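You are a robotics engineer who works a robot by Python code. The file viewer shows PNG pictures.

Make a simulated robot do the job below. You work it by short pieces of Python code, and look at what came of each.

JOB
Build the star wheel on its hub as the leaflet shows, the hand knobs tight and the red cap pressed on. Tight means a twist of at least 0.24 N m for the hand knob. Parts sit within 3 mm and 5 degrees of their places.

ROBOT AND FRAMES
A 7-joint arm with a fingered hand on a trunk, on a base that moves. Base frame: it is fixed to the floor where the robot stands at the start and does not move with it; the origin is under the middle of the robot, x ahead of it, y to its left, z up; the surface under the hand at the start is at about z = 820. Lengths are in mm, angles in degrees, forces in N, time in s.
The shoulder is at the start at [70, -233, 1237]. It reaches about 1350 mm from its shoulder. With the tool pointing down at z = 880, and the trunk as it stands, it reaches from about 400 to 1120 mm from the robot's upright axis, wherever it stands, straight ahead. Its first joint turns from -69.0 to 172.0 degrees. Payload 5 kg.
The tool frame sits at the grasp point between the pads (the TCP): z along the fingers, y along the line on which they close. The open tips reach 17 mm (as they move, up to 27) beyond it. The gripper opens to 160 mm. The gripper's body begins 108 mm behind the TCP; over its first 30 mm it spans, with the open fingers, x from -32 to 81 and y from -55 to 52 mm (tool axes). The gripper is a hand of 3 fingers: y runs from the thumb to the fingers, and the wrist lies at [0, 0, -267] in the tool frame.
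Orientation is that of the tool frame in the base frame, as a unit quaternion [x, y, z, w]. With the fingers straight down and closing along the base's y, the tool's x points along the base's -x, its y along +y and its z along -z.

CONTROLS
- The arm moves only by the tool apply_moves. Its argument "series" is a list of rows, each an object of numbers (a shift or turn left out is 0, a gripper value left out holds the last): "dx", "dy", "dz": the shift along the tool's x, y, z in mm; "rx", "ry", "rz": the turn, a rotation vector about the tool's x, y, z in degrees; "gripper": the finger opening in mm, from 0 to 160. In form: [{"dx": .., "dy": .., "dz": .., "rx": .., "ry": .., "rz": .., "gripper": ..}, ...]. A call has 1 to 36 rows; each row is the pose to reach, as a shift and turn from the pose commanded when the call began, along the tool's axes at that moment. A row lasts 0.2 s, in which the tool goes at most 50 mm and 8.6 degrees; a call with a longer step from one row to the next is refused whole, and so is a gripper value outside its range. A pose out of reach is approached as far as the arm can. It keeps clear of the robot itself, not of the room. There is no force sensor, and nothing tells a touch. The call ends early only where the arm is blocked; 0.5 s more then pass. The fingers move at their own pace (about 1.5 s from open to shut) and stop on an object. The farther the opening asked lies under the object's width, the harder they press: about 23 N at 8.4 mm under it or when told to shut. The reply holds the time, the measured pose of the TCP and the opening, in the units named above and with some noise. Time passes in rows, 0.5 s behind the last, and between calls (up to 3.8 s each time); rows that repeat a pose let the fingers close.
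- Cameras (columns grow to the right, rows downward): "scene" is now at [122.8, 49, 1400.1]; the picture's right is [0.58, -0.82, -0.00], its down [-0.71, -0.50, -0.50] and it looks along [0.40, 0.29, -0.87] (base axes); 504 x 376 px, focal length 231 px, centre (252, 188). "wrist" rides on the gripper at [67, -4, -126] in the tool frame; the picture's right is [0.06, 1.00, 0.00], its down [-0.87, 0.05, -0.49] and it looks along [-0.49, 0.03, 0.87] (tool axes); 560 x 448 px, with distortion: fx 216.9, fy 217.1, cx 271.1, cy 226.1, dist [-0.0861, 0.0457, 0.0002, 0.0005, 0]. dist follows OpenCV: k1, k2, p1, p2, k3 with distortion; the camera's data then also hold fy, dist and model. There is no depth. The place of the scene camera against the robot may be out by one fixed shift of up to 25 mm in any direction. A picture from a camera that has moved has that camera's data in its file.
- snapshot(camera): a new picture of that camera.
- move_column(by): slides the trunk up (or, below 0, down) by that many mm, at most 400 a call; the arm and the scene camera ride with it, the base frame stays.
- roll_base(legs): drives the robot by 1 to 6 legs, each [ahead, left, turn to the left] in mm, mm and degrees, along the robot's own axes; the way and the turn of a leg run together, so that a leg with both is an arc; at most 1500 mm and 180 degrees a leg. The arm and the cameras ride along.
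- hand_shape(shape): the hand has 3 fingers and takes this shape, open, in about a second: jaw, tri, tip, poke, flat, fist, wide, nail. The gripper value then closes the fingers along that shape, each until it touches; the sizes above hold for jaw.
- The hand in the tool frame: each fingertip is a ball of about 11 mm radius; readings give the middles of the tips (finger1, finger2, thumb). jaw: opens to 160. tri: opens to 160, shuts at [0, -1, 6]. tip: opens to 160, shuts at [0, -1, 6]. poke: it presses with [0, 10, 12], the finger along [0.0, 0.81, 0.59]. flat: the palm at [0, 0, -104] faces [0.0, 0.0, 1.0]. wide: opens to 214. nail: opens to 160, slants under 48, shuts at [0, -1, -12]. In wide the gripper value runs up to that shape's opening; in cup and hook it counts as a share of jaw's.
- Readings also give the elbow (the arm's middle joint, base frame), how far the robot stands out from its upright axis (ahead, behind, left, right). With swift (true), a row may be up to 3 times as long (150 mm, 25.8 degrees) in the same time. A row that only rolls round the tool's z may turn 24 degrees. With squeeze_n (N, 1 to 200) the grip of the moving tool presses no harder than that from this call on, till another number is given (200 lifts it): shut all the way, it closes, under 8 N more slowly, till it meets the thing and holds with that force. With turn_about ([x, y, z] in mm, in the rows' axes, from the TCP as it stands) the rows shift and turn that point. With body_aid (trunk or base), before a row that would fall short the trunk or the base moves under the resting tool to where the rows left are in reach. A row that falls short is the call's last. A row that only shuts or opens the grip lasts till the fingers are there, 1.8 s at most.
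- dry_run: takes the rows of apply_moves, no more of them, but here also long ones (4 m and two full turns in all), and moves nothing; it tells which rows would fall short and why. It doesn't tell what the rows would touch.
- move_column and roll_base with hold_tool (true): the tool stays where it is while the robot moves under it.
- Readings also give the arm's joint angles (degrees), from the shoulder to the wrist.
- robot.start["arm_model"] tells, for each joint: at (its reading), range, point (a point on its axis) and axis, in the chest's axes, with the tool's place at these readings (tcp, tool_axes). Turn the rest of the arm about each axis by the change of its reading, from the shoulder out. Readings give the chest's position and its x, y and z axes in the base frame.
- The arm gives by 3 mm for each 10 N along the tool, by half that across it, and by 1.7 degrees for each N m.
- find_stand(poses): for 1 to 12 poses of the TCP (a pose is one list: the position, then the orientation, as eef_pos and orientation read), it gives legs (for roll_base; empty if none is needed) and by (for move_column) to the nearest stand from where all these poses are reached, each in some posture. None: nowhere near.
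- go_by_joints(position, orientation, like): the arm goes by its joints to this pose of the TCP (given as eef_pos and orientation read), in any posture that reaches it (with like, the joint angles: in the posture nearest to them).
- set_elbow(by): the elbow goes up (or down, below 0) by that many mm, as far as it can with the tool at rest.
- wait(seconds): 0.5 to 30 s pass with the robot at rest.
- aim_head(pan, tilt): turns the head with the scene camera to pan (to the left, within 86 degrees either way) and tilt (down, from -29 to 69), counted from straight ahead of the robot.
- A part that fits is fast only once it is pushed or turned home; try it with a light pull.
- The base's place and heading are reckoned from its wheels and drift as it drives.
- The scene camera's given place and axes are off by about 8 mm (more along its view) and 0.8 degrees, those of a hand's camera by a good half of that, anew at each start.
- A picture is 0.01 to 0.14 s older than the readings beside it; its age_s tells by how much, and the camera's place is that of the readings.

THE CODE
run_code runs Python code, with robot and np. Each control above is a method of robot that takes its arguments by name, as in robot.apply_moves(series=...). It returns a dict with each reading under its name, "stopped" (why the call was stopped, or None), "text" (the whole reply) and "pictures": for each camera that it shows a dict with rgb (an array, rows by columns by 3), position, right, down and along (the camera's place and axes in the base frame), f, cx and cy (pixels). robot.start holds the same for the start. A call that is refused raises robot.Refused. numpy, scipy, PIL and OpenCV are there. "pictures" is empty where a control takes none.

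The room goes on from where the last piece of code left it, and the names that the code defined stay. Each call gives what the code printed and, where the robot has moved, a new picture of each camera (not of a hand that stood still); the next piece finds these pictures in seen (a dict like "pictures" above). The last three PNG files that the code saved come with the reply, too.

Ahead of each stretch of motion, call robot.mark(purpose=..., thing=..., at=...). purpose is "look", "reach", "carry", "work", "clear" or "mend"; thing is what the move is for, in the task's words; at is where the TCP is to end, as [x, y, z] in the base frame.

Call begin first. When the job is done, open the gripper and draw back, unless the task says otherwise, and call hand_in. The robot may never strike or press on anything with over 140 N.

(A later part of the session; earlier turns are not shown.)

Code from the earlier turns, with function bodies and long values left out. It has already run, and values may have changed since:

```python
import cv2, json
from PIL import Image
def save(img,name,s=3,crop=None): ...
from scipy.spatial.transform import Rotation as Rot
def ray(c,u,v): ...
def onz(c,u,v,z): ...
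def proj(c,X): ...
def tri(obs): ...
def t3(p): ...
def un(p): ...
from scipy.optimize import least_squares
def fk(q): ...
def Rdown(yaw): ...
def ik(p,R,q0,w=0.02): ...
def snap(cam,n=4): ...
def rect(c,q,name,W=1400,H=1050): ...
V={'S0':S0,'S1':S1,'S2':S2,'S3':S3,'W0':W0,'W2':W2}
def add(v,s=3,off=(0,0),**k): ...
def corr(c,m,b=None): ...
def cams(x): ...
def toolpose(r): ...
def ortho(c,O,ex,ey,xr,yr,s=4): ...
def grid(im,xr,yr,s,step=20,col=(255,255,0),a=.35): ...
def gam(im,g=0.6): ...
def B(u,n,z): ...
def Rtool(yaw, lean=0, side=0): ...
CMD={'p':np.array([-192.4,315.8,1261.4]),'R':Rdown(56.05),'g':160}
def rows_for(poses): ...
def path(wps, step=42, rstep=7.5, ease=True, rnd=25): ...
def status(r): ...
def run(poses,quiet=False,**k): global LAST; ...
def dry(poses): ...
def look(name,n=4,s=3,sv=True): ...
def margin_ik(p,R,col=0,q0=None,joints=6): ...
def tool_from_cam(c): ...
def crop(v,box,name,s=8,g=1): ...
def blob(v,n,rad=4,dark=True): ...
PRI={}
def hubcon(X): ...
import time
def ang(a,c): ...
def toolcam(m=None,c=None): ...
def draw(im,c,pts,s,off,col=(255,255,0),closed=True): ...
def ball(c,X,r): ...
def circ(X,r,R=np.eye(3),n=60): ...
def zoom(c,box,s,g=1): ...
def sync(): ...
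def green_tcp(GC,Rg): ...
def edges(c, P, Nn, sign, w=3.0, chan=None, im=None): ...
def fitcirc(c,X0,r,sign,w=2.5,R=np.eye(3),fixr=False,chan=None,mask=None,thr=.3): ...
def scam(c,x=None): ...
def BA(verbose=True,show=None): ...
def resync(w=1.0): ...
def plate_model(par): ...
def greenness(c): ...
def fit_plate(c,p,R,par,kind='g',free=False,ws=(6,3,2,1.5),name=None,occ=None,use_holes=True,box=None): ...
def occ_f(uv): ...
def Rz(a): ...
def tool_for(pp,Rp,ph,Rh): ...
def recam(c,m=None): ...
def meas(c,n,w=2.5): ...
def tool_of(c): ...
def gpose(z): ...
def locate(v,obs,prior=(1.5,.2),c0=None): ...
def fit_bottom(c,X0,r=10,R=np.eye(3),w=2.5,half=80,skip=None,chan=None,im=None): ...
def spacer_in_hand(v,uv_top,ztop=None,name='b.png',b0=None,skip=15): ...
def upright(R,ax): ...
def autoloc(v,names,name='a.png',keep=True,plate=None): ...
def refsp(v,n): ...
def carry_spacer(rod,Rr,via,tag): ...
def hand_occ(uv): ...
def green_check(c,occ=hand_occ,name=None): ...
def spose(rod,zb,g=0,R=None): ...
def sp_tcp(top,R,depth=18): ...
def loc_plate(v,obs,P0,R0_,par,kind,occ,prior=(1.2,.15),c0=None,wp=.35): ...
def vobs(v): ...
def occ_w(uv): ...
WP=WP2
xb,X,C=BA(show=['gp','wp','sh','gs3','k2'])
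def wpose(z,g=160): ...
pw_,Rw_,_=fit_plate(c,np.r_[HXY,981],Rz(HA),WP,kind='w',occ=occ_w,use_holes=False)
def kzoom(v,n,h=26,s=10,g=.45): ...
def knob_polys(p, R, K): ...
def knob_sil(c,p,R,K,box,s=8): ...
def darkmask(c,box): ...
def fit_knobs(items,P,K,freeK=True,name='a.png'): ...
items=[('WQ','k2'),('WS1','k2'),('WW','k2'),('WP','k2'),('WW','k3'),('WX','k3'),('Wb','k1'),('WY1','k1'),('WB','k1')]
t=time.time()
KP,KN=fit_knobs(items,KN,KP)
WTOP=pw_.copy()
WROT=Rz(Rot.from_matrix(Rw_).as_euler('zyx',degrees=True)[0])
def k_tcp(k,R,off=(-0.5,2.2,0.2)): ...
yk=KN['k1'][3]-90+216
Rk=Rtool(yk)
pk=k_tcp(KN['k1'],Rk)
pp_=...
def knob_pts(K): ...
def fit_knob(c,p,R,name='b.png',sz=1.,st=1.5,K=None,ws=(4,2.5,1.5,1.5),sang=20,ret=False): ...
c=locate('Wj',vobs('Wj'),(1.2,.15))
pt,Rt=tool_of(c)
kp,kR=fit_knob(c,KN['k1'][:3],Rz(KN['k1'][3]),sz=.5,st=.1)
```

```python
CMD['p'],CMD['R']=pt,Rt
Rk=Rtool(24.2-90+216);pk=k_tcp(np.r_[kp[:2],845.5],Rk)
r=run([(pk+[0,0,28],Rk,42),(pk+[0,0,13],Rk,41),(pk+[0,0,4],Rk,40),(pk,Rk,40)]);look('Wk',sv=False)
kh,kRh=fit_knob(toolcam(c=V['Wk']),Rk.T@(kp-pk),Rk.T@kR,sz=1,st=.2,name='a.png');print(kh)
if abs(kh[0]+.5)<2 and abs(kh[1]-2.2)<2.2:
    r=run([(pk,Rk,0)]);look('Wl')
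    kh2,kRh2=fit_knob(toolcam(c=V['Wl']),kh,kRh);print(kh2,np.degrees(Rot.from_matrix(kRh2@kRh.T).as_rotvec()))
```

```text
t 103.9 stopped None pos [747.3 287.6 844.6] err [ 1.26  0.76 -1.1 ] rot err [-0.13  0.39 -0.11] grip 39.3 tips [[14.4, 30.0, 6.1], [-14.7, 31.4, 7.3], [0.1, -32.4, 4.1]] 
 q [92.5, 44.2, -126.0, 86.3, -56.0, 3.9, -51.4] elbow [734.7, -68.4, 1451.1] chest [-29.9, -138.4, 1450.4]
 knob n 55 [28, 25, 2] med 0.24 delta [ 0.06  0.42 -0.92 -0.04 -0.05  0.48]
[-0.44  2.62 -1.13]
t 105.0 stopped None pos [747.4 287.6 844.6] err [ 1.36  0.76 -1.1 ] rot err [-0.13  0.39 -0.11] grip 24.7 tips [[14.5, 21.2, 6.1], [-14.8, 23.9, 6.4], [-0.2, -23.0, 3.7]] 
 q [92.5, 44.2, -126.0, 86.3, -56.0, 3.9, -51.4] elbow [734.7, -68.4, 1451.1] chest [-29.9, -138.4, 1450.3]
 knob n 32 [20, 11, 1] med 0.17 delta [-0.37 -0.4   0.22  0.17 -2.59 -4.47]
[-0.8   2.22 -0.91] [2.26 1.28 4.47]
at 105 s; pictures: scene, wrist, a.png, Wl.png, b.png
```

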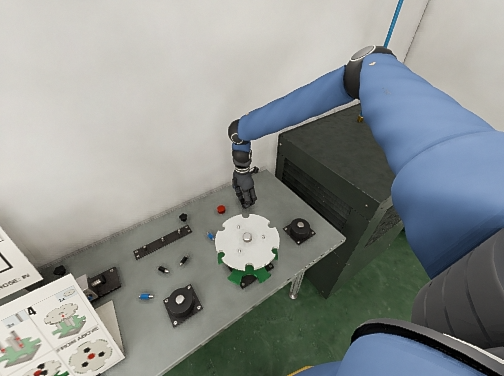

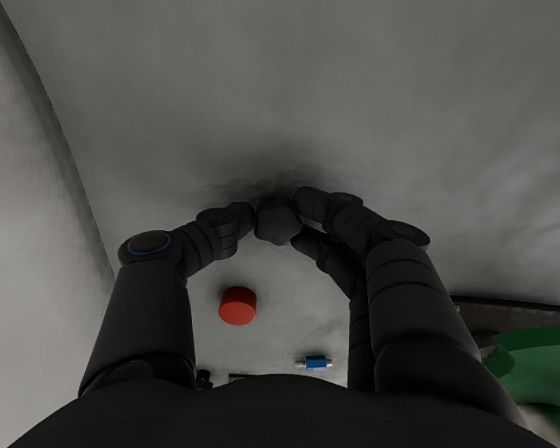

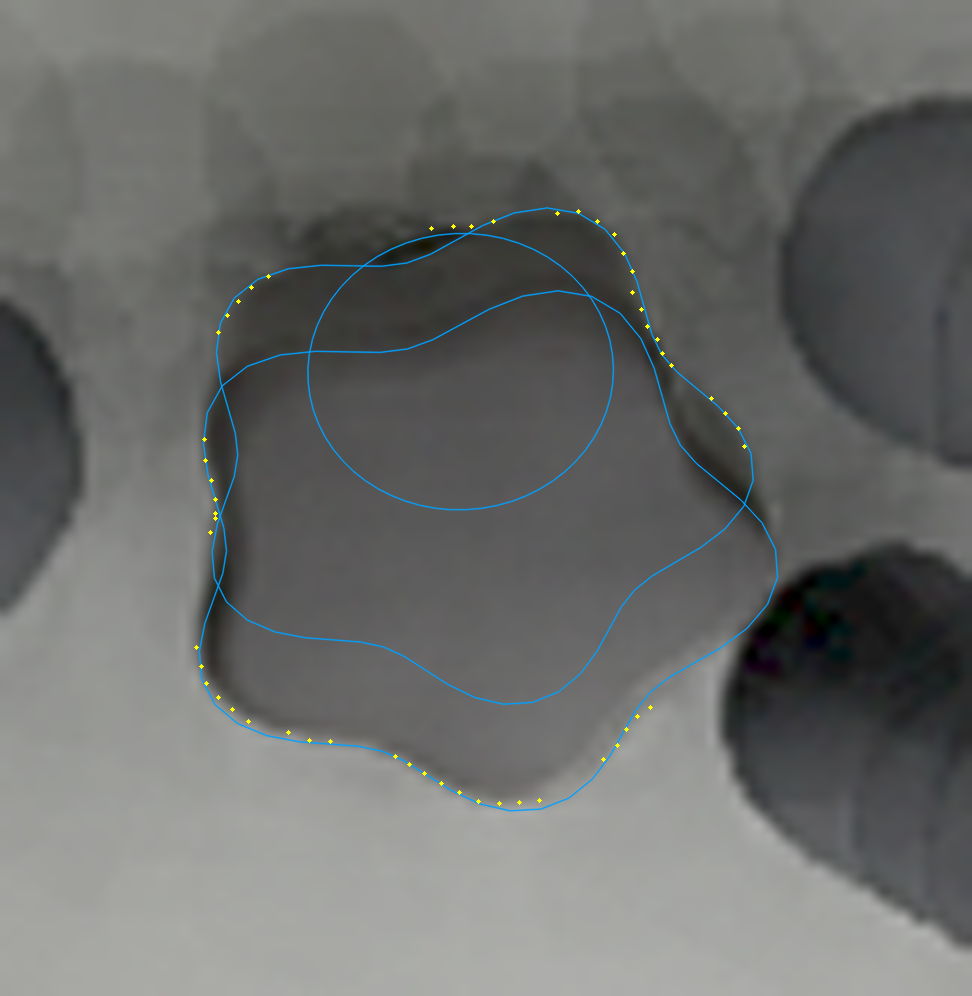

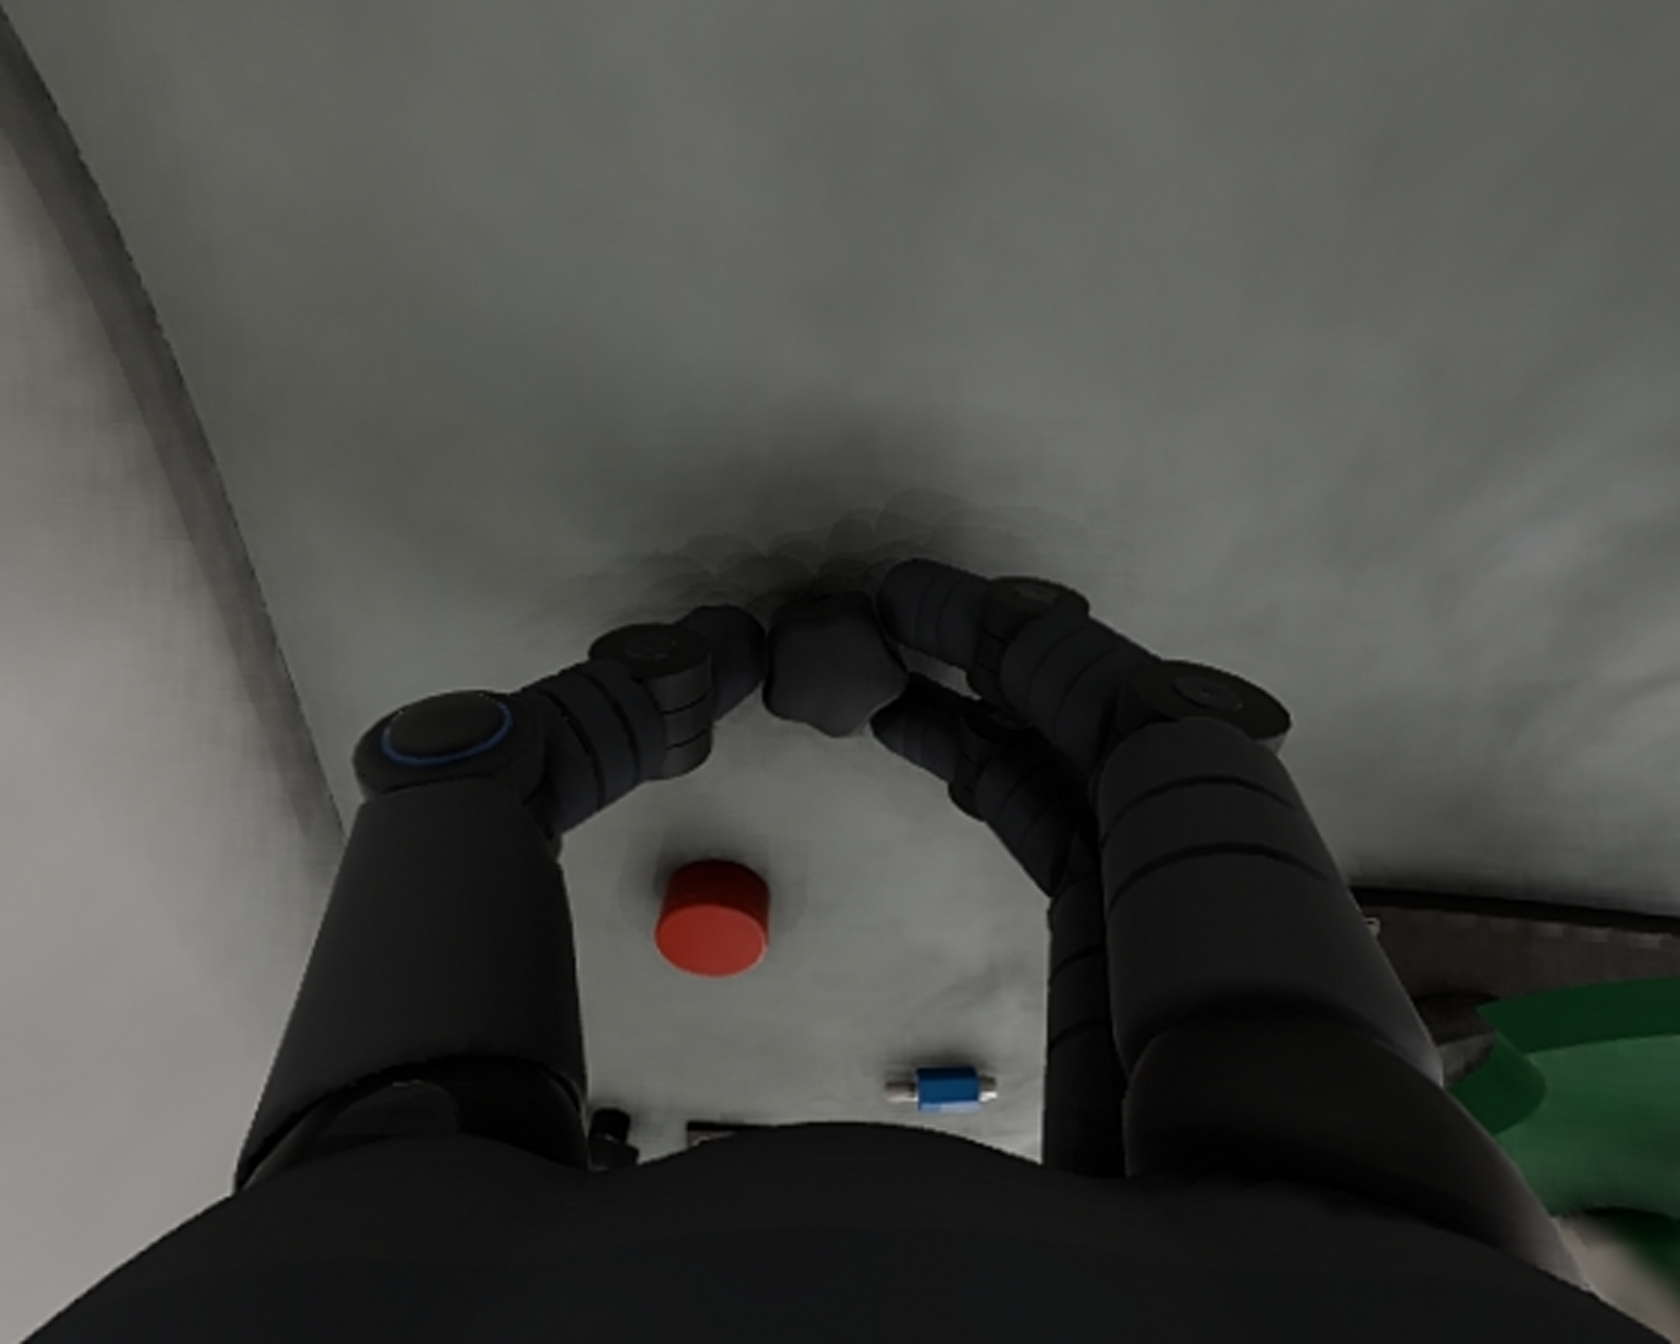

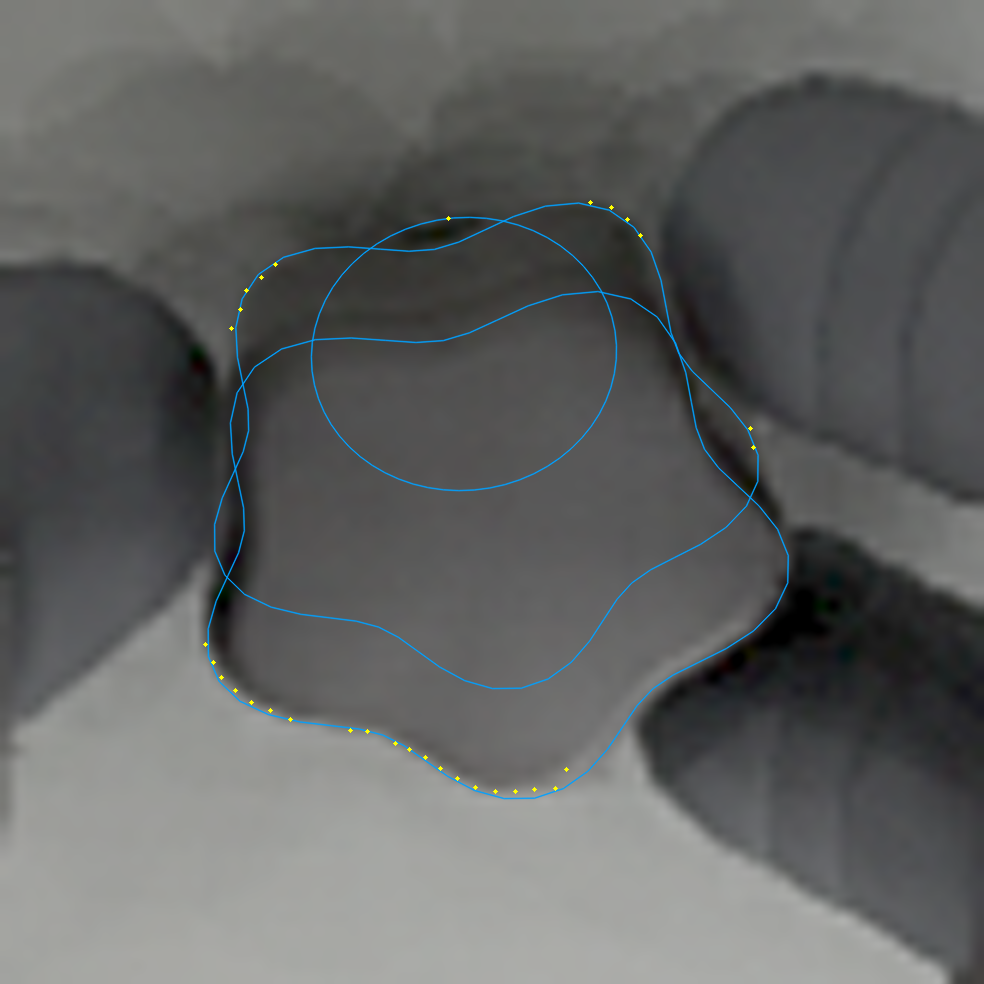

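```python
rod=X['rA'];y0=292
robot.mark(purpose='carry',thing='hand knob',at=list(np.r_[rod[:2],1016].round(0)))
Rh_=Rtool(y0);ph_=np.r_[rod[:2],rod[2]+10+23.7]-Rh_@[-.6,2.2,0]
via=pk+.42*(ph_-pk);via[2]=1028
pp_=path([(pk+[0,0,25],Rtool(152),0,16),(via,Rtool(215),0),(ph_+(via-ph_)*[.03,.03,0]+[0,0,9],Rtool(y0-6),0,30),(ph_,Rh_,0,8)],rstep=8.2)
print(len(pp_));dry(pp_)
r=run(pp_+[pp_[-1]]*2);look('Wm')
```

```text
21
every row is in reach
fingertips at the last pose, as now bent (base frame): [[520.0, 215.0, 1022.0], [533.0, 188.0, 1022.0], [485.0, 184.0, 1024.0]]
t 109.7 stopped None pos [ 507.   192.9 1027.5] err [ 2.31  1.05 -0.43] rot err [-0.32  0.35  0.02] grip 24.1 tips [[15.8, 18.6, 4.9], [-14.5, 24.0, 6.1], [0.7, -22.6, 4.0]] 
 q [110.3, 47.7, -125.9, 127.8, -65.7, -1.2, -160.5] elbow [734.2, -116.7, 1568.0] chest [-31.3, -140.2, 1451.0]
at 110 s; pictures: scene, wrist, Wm.png
```

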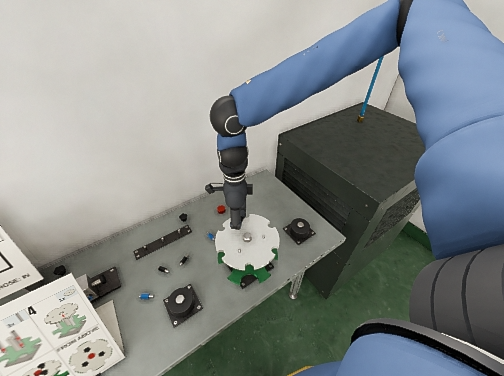

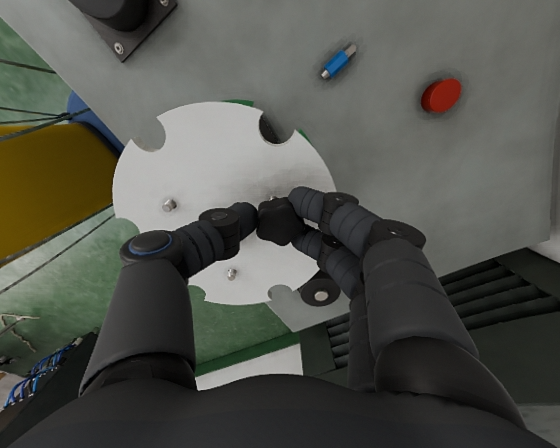

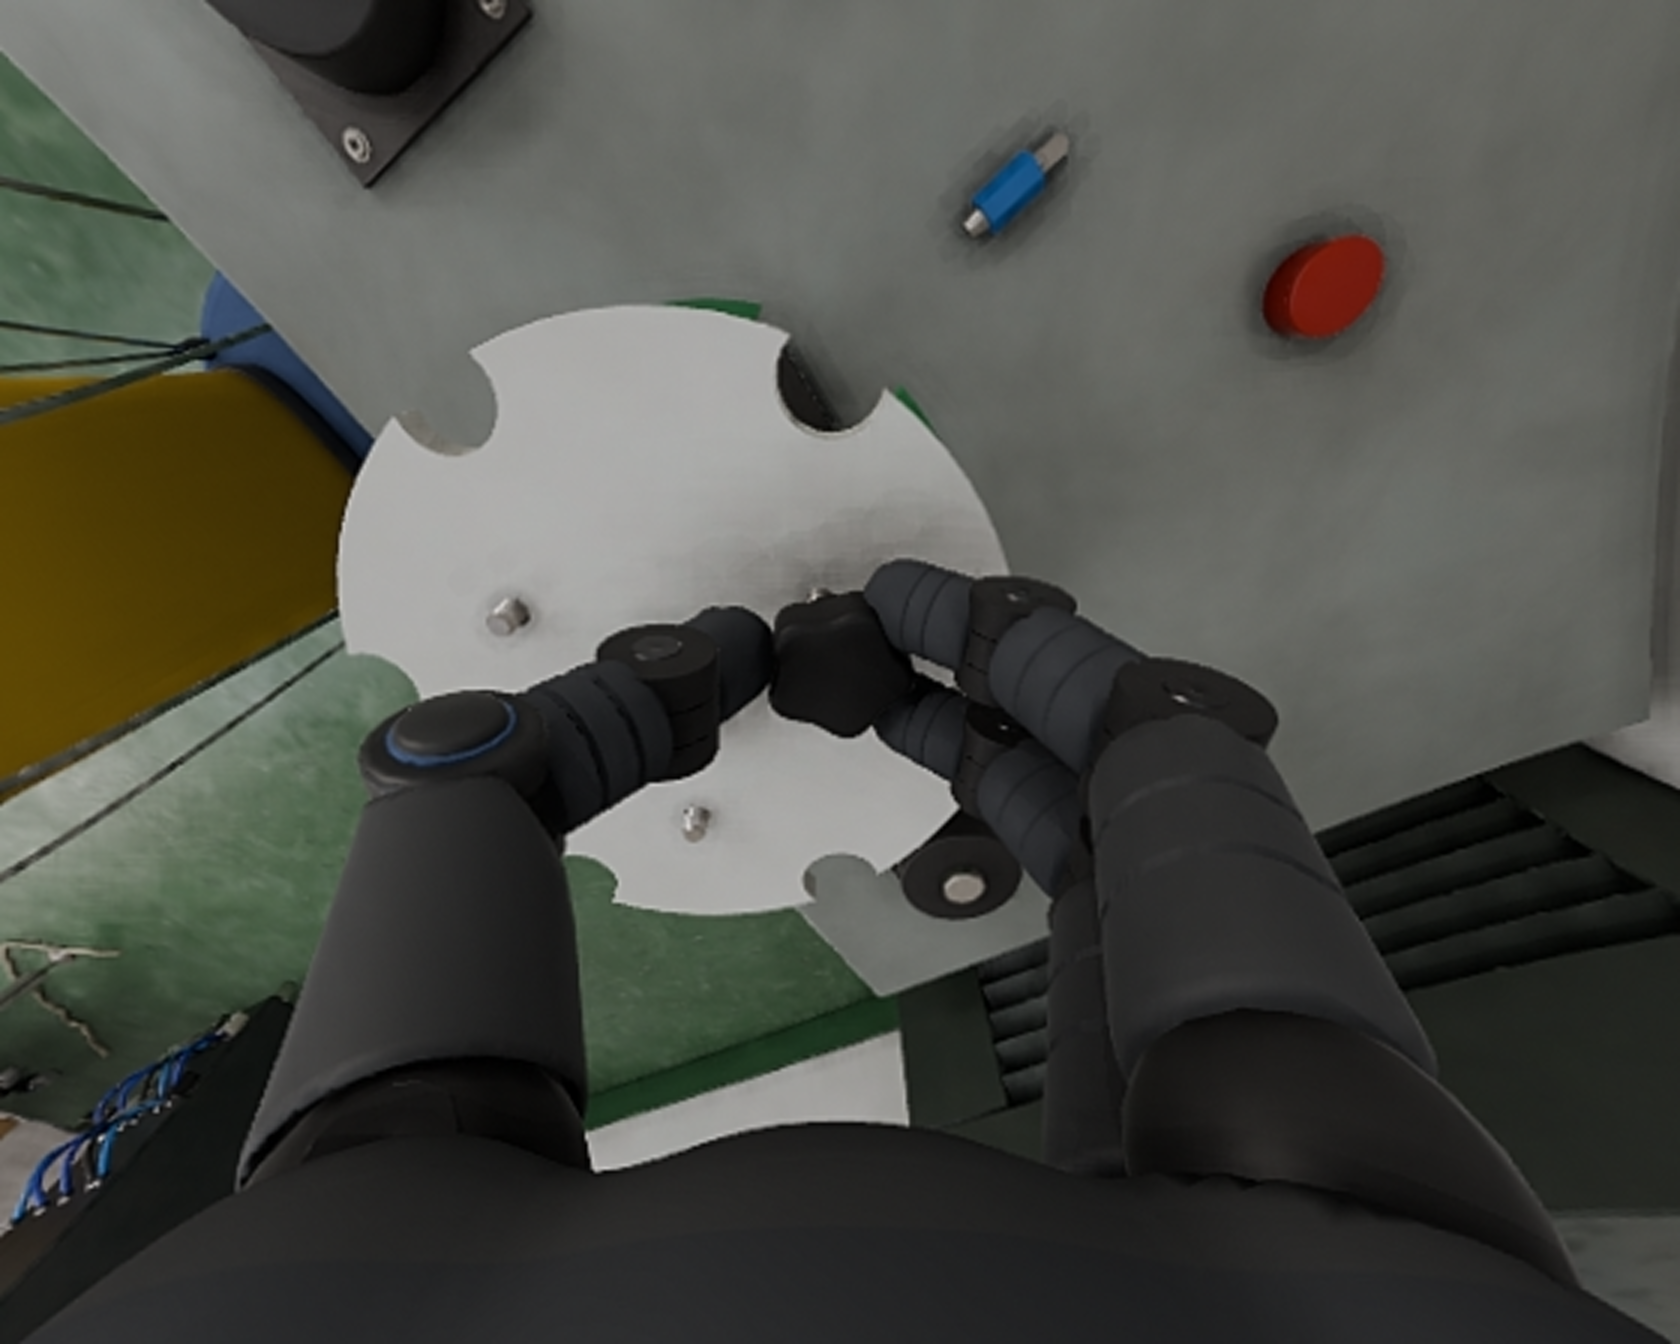

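```python
# finger mask from a picture: dark pixels of the hand region
def occ_dark(c):
    lum=c['rgb'].astype(np.float32).mean(2);poly=np.zeros(lum.shape,np.uint8)
    cv2.fillPoly(poly,[np.array([(70,447),(112,240),(150,222),(195,202),(250,192),(290,180),(360,184),(440,225),(500,400),(500,447)]),],1)
    cv2.fillPoly(poly,[np.array([(200,380),(196,280),(245,262),(262,248),(290,250),(340,305),(342,380)])],0)
    return lambda uv:poly[np.clip(uv[:,1].round().astype(int),0,447),np.clip(uv[:,0].round().astype(int),0,559)]>0
OCC=occ_dark(V['Wm'])
def loc_white(v,name='a.png',prior=(1.5,.12)):
    c=loc_plate(v,{},WTOP,WROT,WP,'w',OCC,prior=prior)
    if name:
        im=zoom(c,(60,20,460,340),4,.8);P,_,K=plate_model(WP)
        for q in (proj(c,WTOP+P[K==0]@WROT.T)-(60,20)+.5)*4-.5: cv2.circle(im,tuple(np.round(q).astype(int)),2,(255,0,0),-1)
        for n in('rA','rB','rC'): draw(im,c,circ(X[n],3),4,(60,20))
        draw(im,c,circ(X['sh'],11.9),4,(60,20));Image.fromarray(im).save(name)
    pt,Rt=tool_of(c);print(' tool-cmd',pt-CMD['p'],np.degrees(Rot.from_matrix(Rt@CMD['R'].T).as_rotvec()));return pt,Rt
# tie the white plate to the rod tips in the view where both were seen
c=C['Wi']
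for n,p in(('rC',(528,597)),('rB',(1038,623)),('rA',(771,910))): print(n,onz(c,*t3(p),X[n][2])-X[n])
o=fitcirc(c,X['sh'],11.9,0,1.5);print(o[0]-X['sh'],o[1:3])
pt,Rt=loc_white('Wm')
kh3,kRh3=fit_knob(toolcam(c=V['Wm']),kh2,kRh@Rz(-4.5),st=2.5,sz=.8)
print('top',pt+Rt@kh3,'bottom',pt+Rt@(kh3+kRh3@[0,0,-KP[4]]),'axis',Rt@kRh3[:,2],'rod',rod,kh3)
```

```text
rC [-0.09 -0.09  0.  ]
rB [-0.43 -0.05  0.  ]
rA [-0.09 -0.28  0.  ]
[-0.24 -0.02  0.  ] (np.float64(11.931523245669265), np.float64(0.34413542611801384))
 loc Wm [ 0.8  -0.74 -0.25  0.05 -0.02 -0.03] n 91 med 0.07 {}
 tool-cmd [ 1.83  1.23 -1.2 ] [-0.3   0.46  0.23]
 knob n 55 [21, 25, 9] med 0.25 delta [-1.17 -0.38  0.93 -9.79  2.55  7.96]
top [ 508.97  191.94 1026.7 ] bottom [ 511.07  195.51 1002.35] axis [-0.09 -0.14  0.99] rod [506.96 192.11 994.23] [-1.97  1.83  0.02]
at 110 s; pictures: a.png, b.png
```

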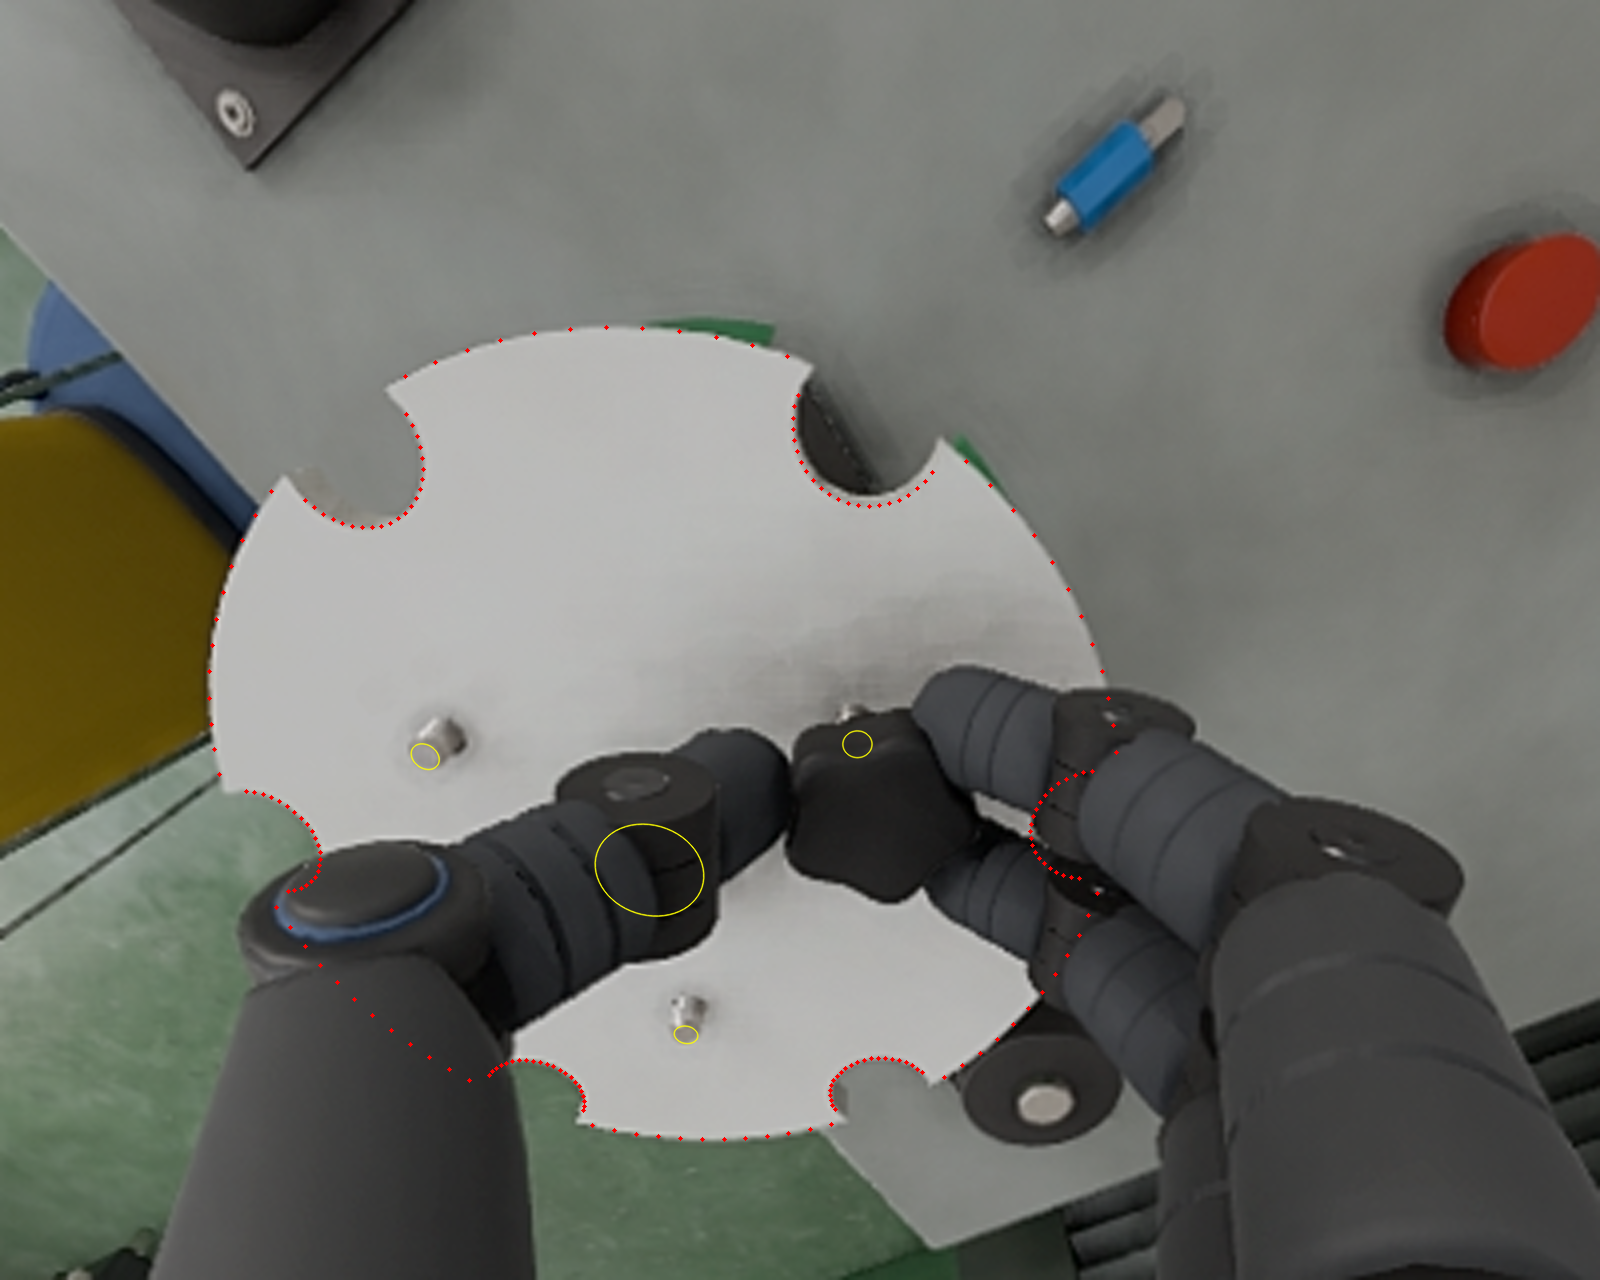

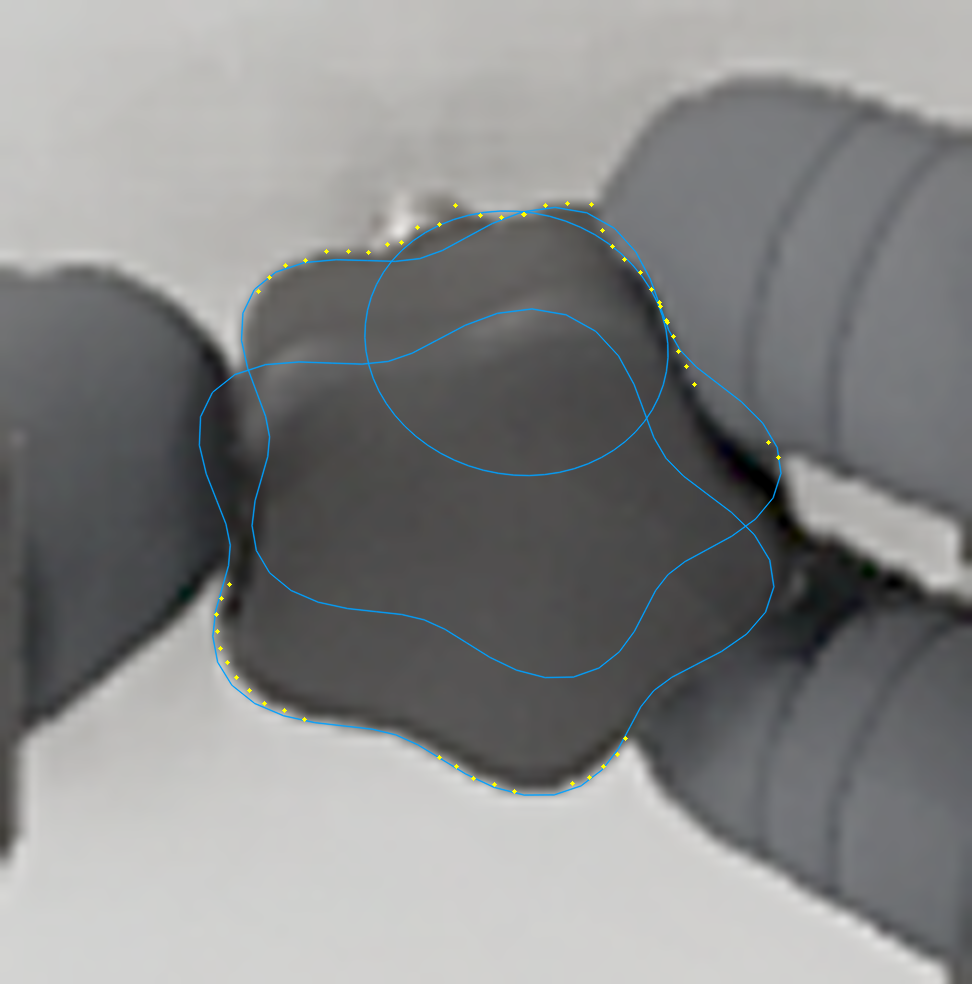

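```python
def fit_knob(c,p,R,name='b.png',sz=1.,st=1.5,K=None,ws=(4,2.5,1.5,1.5),sang=20,bad=None,minout=0):
    K=KP if K is None else K;P,Nn,T=knob_pts(K);lum=c['rgb'].astype(np.float32).mean(2);p0,R0_=p.copy(),R.copy();x=np.zeros(6)
    pose=lambda x:(p0+x[:3],R0_@Rot.from_rotvec(np.radians([x[3],x[4],0])).as_matrix()@Rz(x[5]))
    for w in ws:
        p,R=pose(x);Pw=p+P@R.T;Nw=Nn@R.T;edges.axis=R[:,2];face=((c['position']-Pw)*Nw).sum(1)
        uv=proj(c,Pw);box=(int(uv[:,0].min())-8,int(uv[:,1].min())-8,int(uv[:,0].max())+9,int(uv[:,1].max())+9);sil=knob_sil(c,p,R,K,box,4)
        e,n,g=edges(c,Pw,Nw,1,w,im=lum)
        smp=lambda im,q:cv2.remap(im,q[:,:1].astype(np.float32),q[:,1:].astype(np.float32),cv2.INTER_LINEAR)[:,0]
        onsil=smp(sil,uv+1.0*n-box[:2])<.22
        inn,out=smp(lum,e-1.6*n),smp(lum,e+1.6*n)
        ok=onsil&np.where(T==0,face<0,face>0)&(g>4)&(out>1.5*inn+4)&(out>minout)
        if bad is not None: ok&=~bad(e)
        def f(x):
            p,R=pose(x);return np.r_[((proj(c,p+P@R.T)-e)*n).sum(1)[ok]/.35,x[2]/sz,x[3:5]/st,x[5]/sang]
        s=least_squares(f,x,loss='soft_l1',f_scale=1.);x=s.x
    p,R=pose(x);k=ok.sum()
    print(' knob n',k,[int((ok&(T==i)).sum()) for i in range(3)],'med',(np.median(np.abs(s.fun[:k]))*.35).round(2),'delta',x)
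    if name:
        box=(box[0]-8,box[1]-8,box[2]+8,box[3]+8);im=zoom(c,box,12,.45)
        for a in knob_polys(p,R,K)[:2]+knob_polys(p,R,K)[3:]: draw(im,c,a,12,box[:2],(0,160,255))
        for q in (e[ok]-box[:2]+.5)*12-.5: cv2.circle(im,tuple(np.round(q).astype(int)),2,(255,255,0),-1)
        Image.fromarray(im).save(name)
    return p,R
def stretch(v,box,s=9,hi=None):
    a=V[v]['rgb'][box[1]:box[3],box[0]:box[2]].astype(np.float32).mean(2);hi=hi or np.percentile(a,55)*1.3
    a=cv2.resize(a,None,fx=s,fy=s,interpolation=cv2.INTER_CUBIC);return (255*np.clip(a/hi,0,1)**.8).astype(np.uint8)
Image.fromarray(np.hstack([stretch(v,(248,190,312,252),8,70) for v in('Wk','Wl','Wm')])).save('a.png')
print(V['Wm']['rgb'][190,260],V['Wm']['rgb'][198,305],V['Wm']['rgb'][222,278])
kh3,kRh3=fit_knob(toolcam(c=V['Wm']),kh2+[0,1,0],kRh@Rz(-2),st=2.5,sz=.8,minout=90,bad=lambda e:(e[:,0]>268)&(e[:,0]<279)&(e[:,1]<205))
print('top',pt+Rt@kh3,'bottom',pt+Rt@(kh3+kRh3@[0,0,-KP[4]]),'axis',Rt@kRh3[:,2],'rod',rod,kh3,kRh3[:,2])
```

```text
[133 131 128] [55 57 60] [20 19 19]
 knob n 37 [23, 13, 1] med 0.13 delta [-0.16  0.08  0.25 -1.71 -0.97  0.21]
top [ 509.94  193.44 1027.36] bottom [ 509.52  194.15 1002.67] axis [ 0.02 -0.03  1.  ] rod [506.96 192.11 994.23] [-0.96  3.3  -0.66] [-0.04 -0.   -1.  ]
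at 110 s; pictures: a.png, b.png
```

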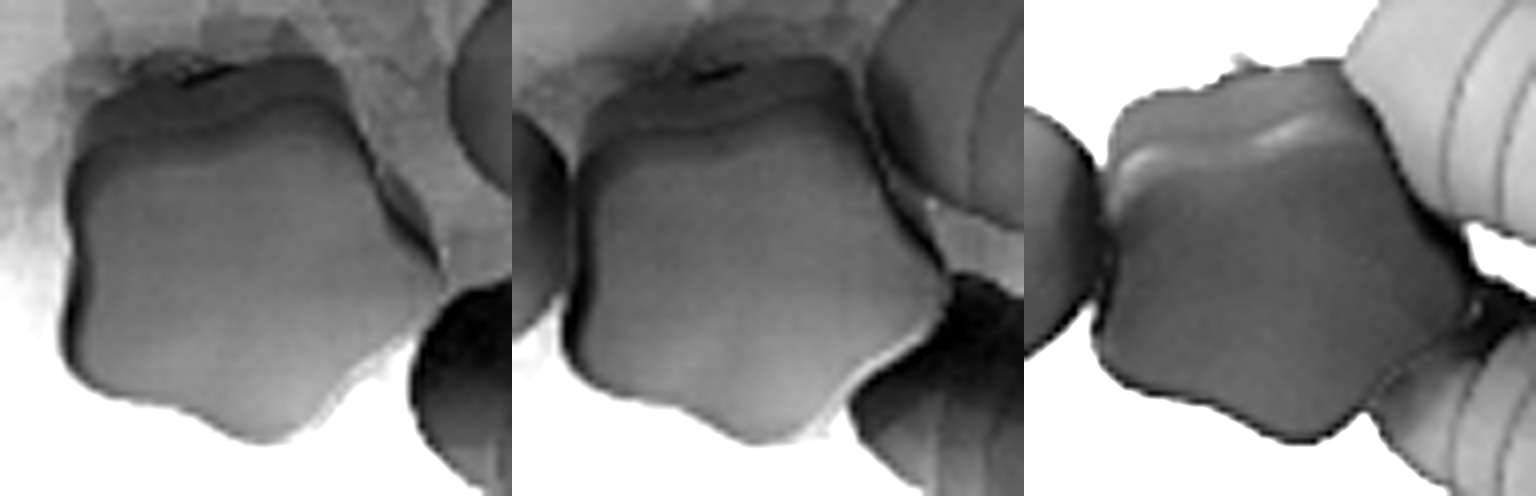

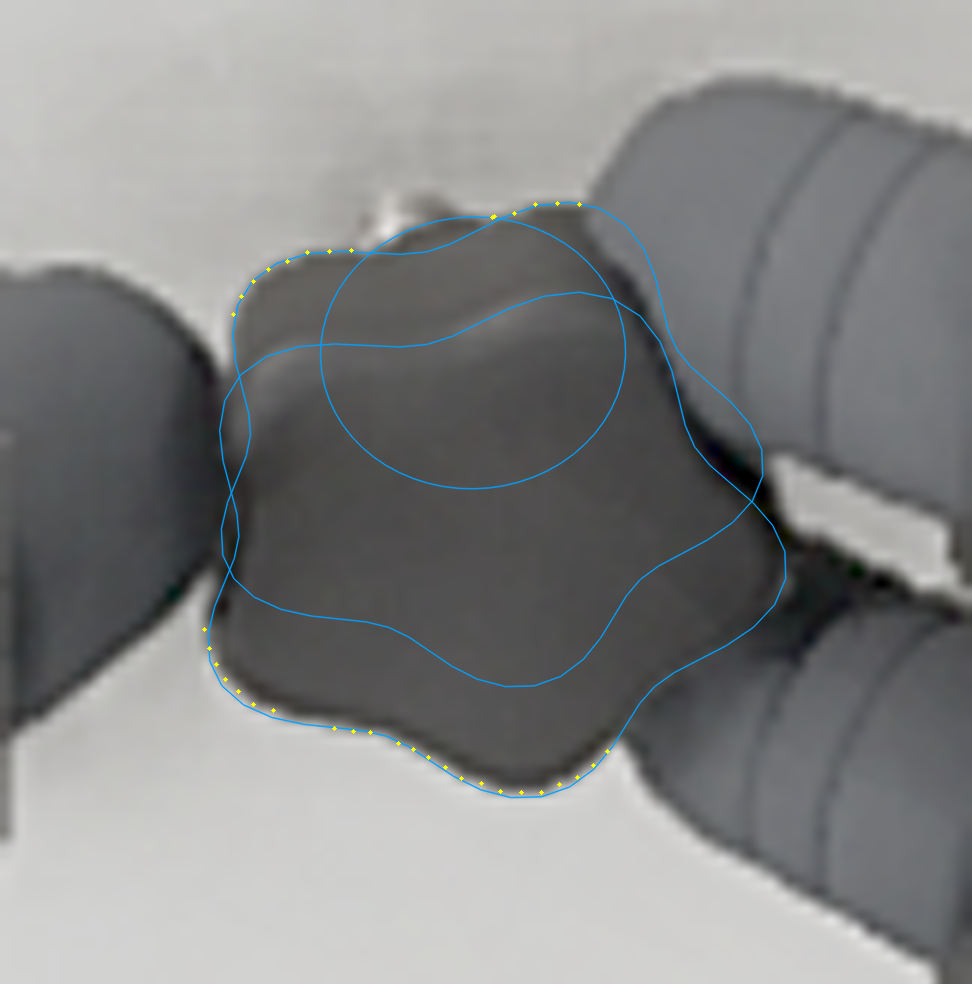

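```python
KB=np.array([-0.45,3.45,23.7]);CMD['p'],CMD['R']=pt,Rt
def kpose(rod,zb,yaw,g=0):
    R=Rtool(yaw);return (np.r_[rod[:2],zb]-R@KB,R,g)
rod=X['rA']+[-.15,-.1,0]
r=run([kpose(rod,z,y0) for z in(1000.5,998,997)]);look('Wn',sv=False)
pt,Rt=loc_white('Wn',None);b=pt+Rt@KB;print('bottom',b-rod)
if np.linalg.norm((b-rod)[:2])>.4: CMD['p'],CMD['R']=pt,Rt
r=run([kpose(rod,z,y0) for z in(995.5,993.5,991.5,990)]);look('Wo',sv=False)
pt,Rt=loc_white('Wo',None);b=pt+Rt@KB;print('bottom',b-rod)
k4,R4=fit_knob(toolcam(c=V['Wo']),kh3,kRh3,st=2.5,sz=1.5,minout=70)
Image.fromarray(np.hstack([stretch(v,(248,190,312,252),8,90) for v in('Wm','Wn','Wo')])).save('a.png')
```

```text
t 110.7 stopped None pos [ 503.2  191.5 1023.4] err [-0.24  0.36  2.7 ] rot err [ 0.13 -0.22  0.02] grip 24.1 tips [[15.8, 18.6, 4.9], [-14.5, 24.0, 6.1], [0.7, -22.6, 4.0]] 
 q [109.8, 47.4, -126.0, 128.4, -65.6, -2.6, -159.6] elbow [734.4, -112.3, 1565.1] chest [-31.3, -140.3, 1451.0]
 loc Wn [ 1.72 -0.21  0.74  0.02 -0.   -0.1 ] n 90 med 0.11 {}
 tool-cmd [-0.02 -0.04  1.12] [ 0.09 -0.11  0.11]
bottom [0.02 0.   3.9 ]
t 111.7 stopped None pos [ 502.6  192.6 1016.2] err [-0.84  1.46  2.5 ] rot err [ 0.13 -0.22  0.02] grip 24.1 tips [[15.8, 18.6, 4.9], [-14.5, 24.0, 6.1], [0.7, -22.6, 4.0]] 
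 q [109.1, 47.3, -126.1, 128.2, -65.3, -3.3, -159.7] elbow [735.6, -110.5, 1562.0] chest [-31.0, -140.1, 1451.0]
 loc Wo [ 0.32  0.41 -0.16  0.03  0.01  0.02] n 87 med 0.09 {}
 tool-cmd [-0.21  0.2   1.72] [ 0.04 -0.25  0.16]
bottom [-0.11  0.23 -2.49]
 knob n 42 [22, 13, 7] med 0.11 delta [ 0.17  0.31 -0.15  0.97 -0.79 -1.14]
at 112 s; pictures: scene, wrist, b.png, a.png
```

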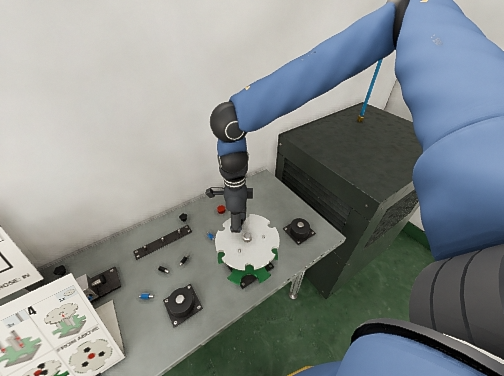

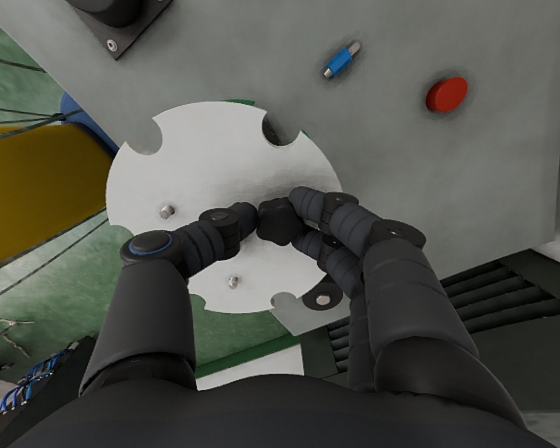

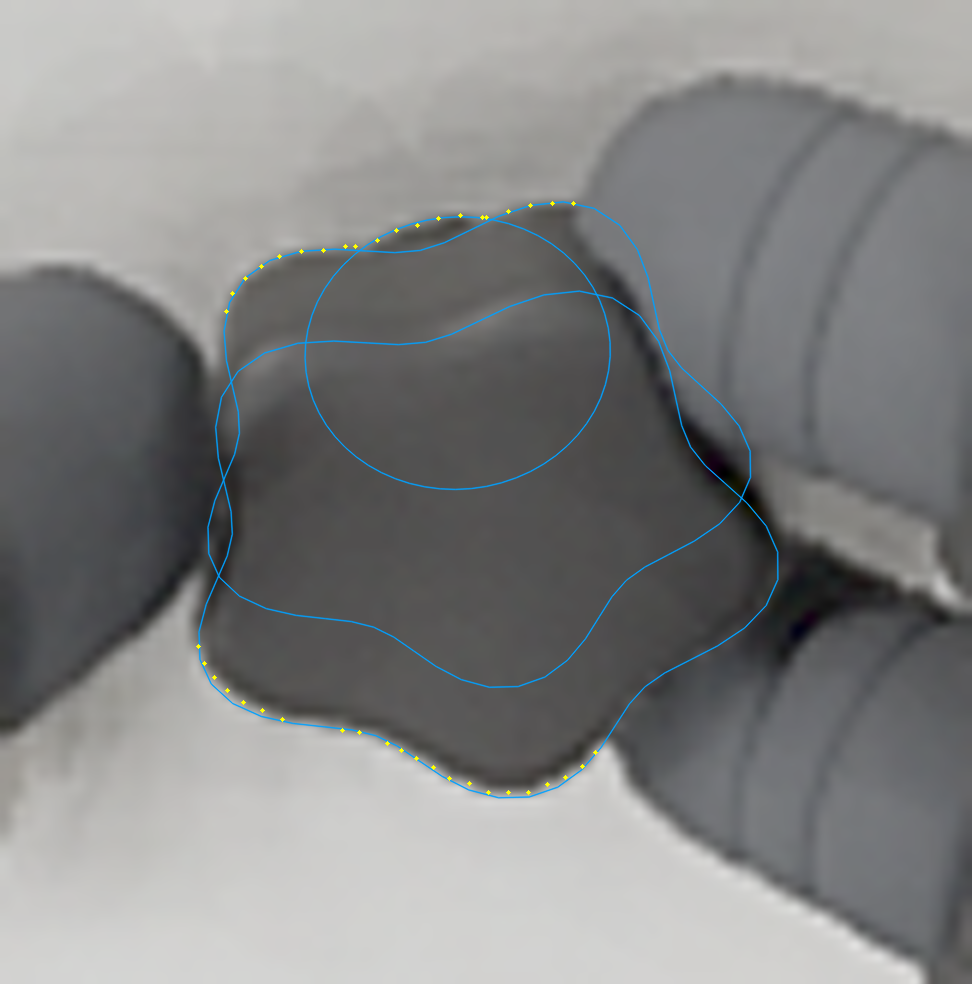

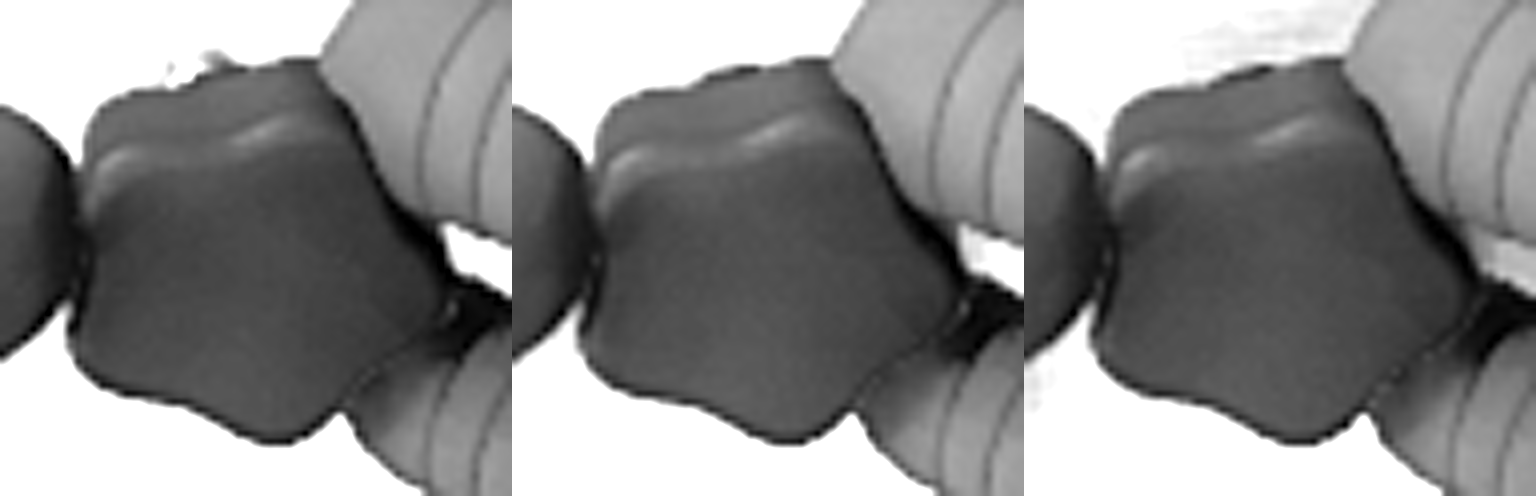

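```python
r=run([kpose(rod,z,y0) for z in(988.2,986.5)]);look('Wp',sv=False)
pt,Rt=loc_white('Wp',None);b=pt+Rt@KB;print('bottom',b-rod)
k5,R5=fit_knob(toolcam(c=V['Wp']),k4,R4,st=2.5,sz=1.5,minout=60)
Image.fromarray(np.hstack([stretch(v,(248,190,312,252),8,90) for v in('Wn','Wo','Wp')])).save('a.png')
```

```text
t 112.3 stopped None pos [ 502.3  191.8 1015.2] err [-1.14  0.66  5.  ] rot err [ 0.25 -0.45  0.17] grip 23.9 tips [[15.8, 18.6, 4.9], [-14.5, 24.0, 6.1], [0.7, -22.6, 4.0]] 
 q [109.0, 47.3, -126.1, 128.2, -65.3, -3.7, -159.8] elbow [731.9, -111.9, 1558.3] chest [-31.5, -140.2, 1451.2]
 loc Wp [ 0.71 -0.38  0.63  0.14  0.03 -0.04] n 87 med 0.1 {}
 tool-cmd [-0.03  0.17  3.64] [ 0.28 -0.36  0.15]
bottom [ 0.11  0.3  -4.06]
 knob n 42 [22, 14, 6] med 0.16 delta [ 0.24 -0.47 -0.5  -0.96  1.57  0.23]
at 112 s; pictures: scene, wrist, b.png, a.png
```

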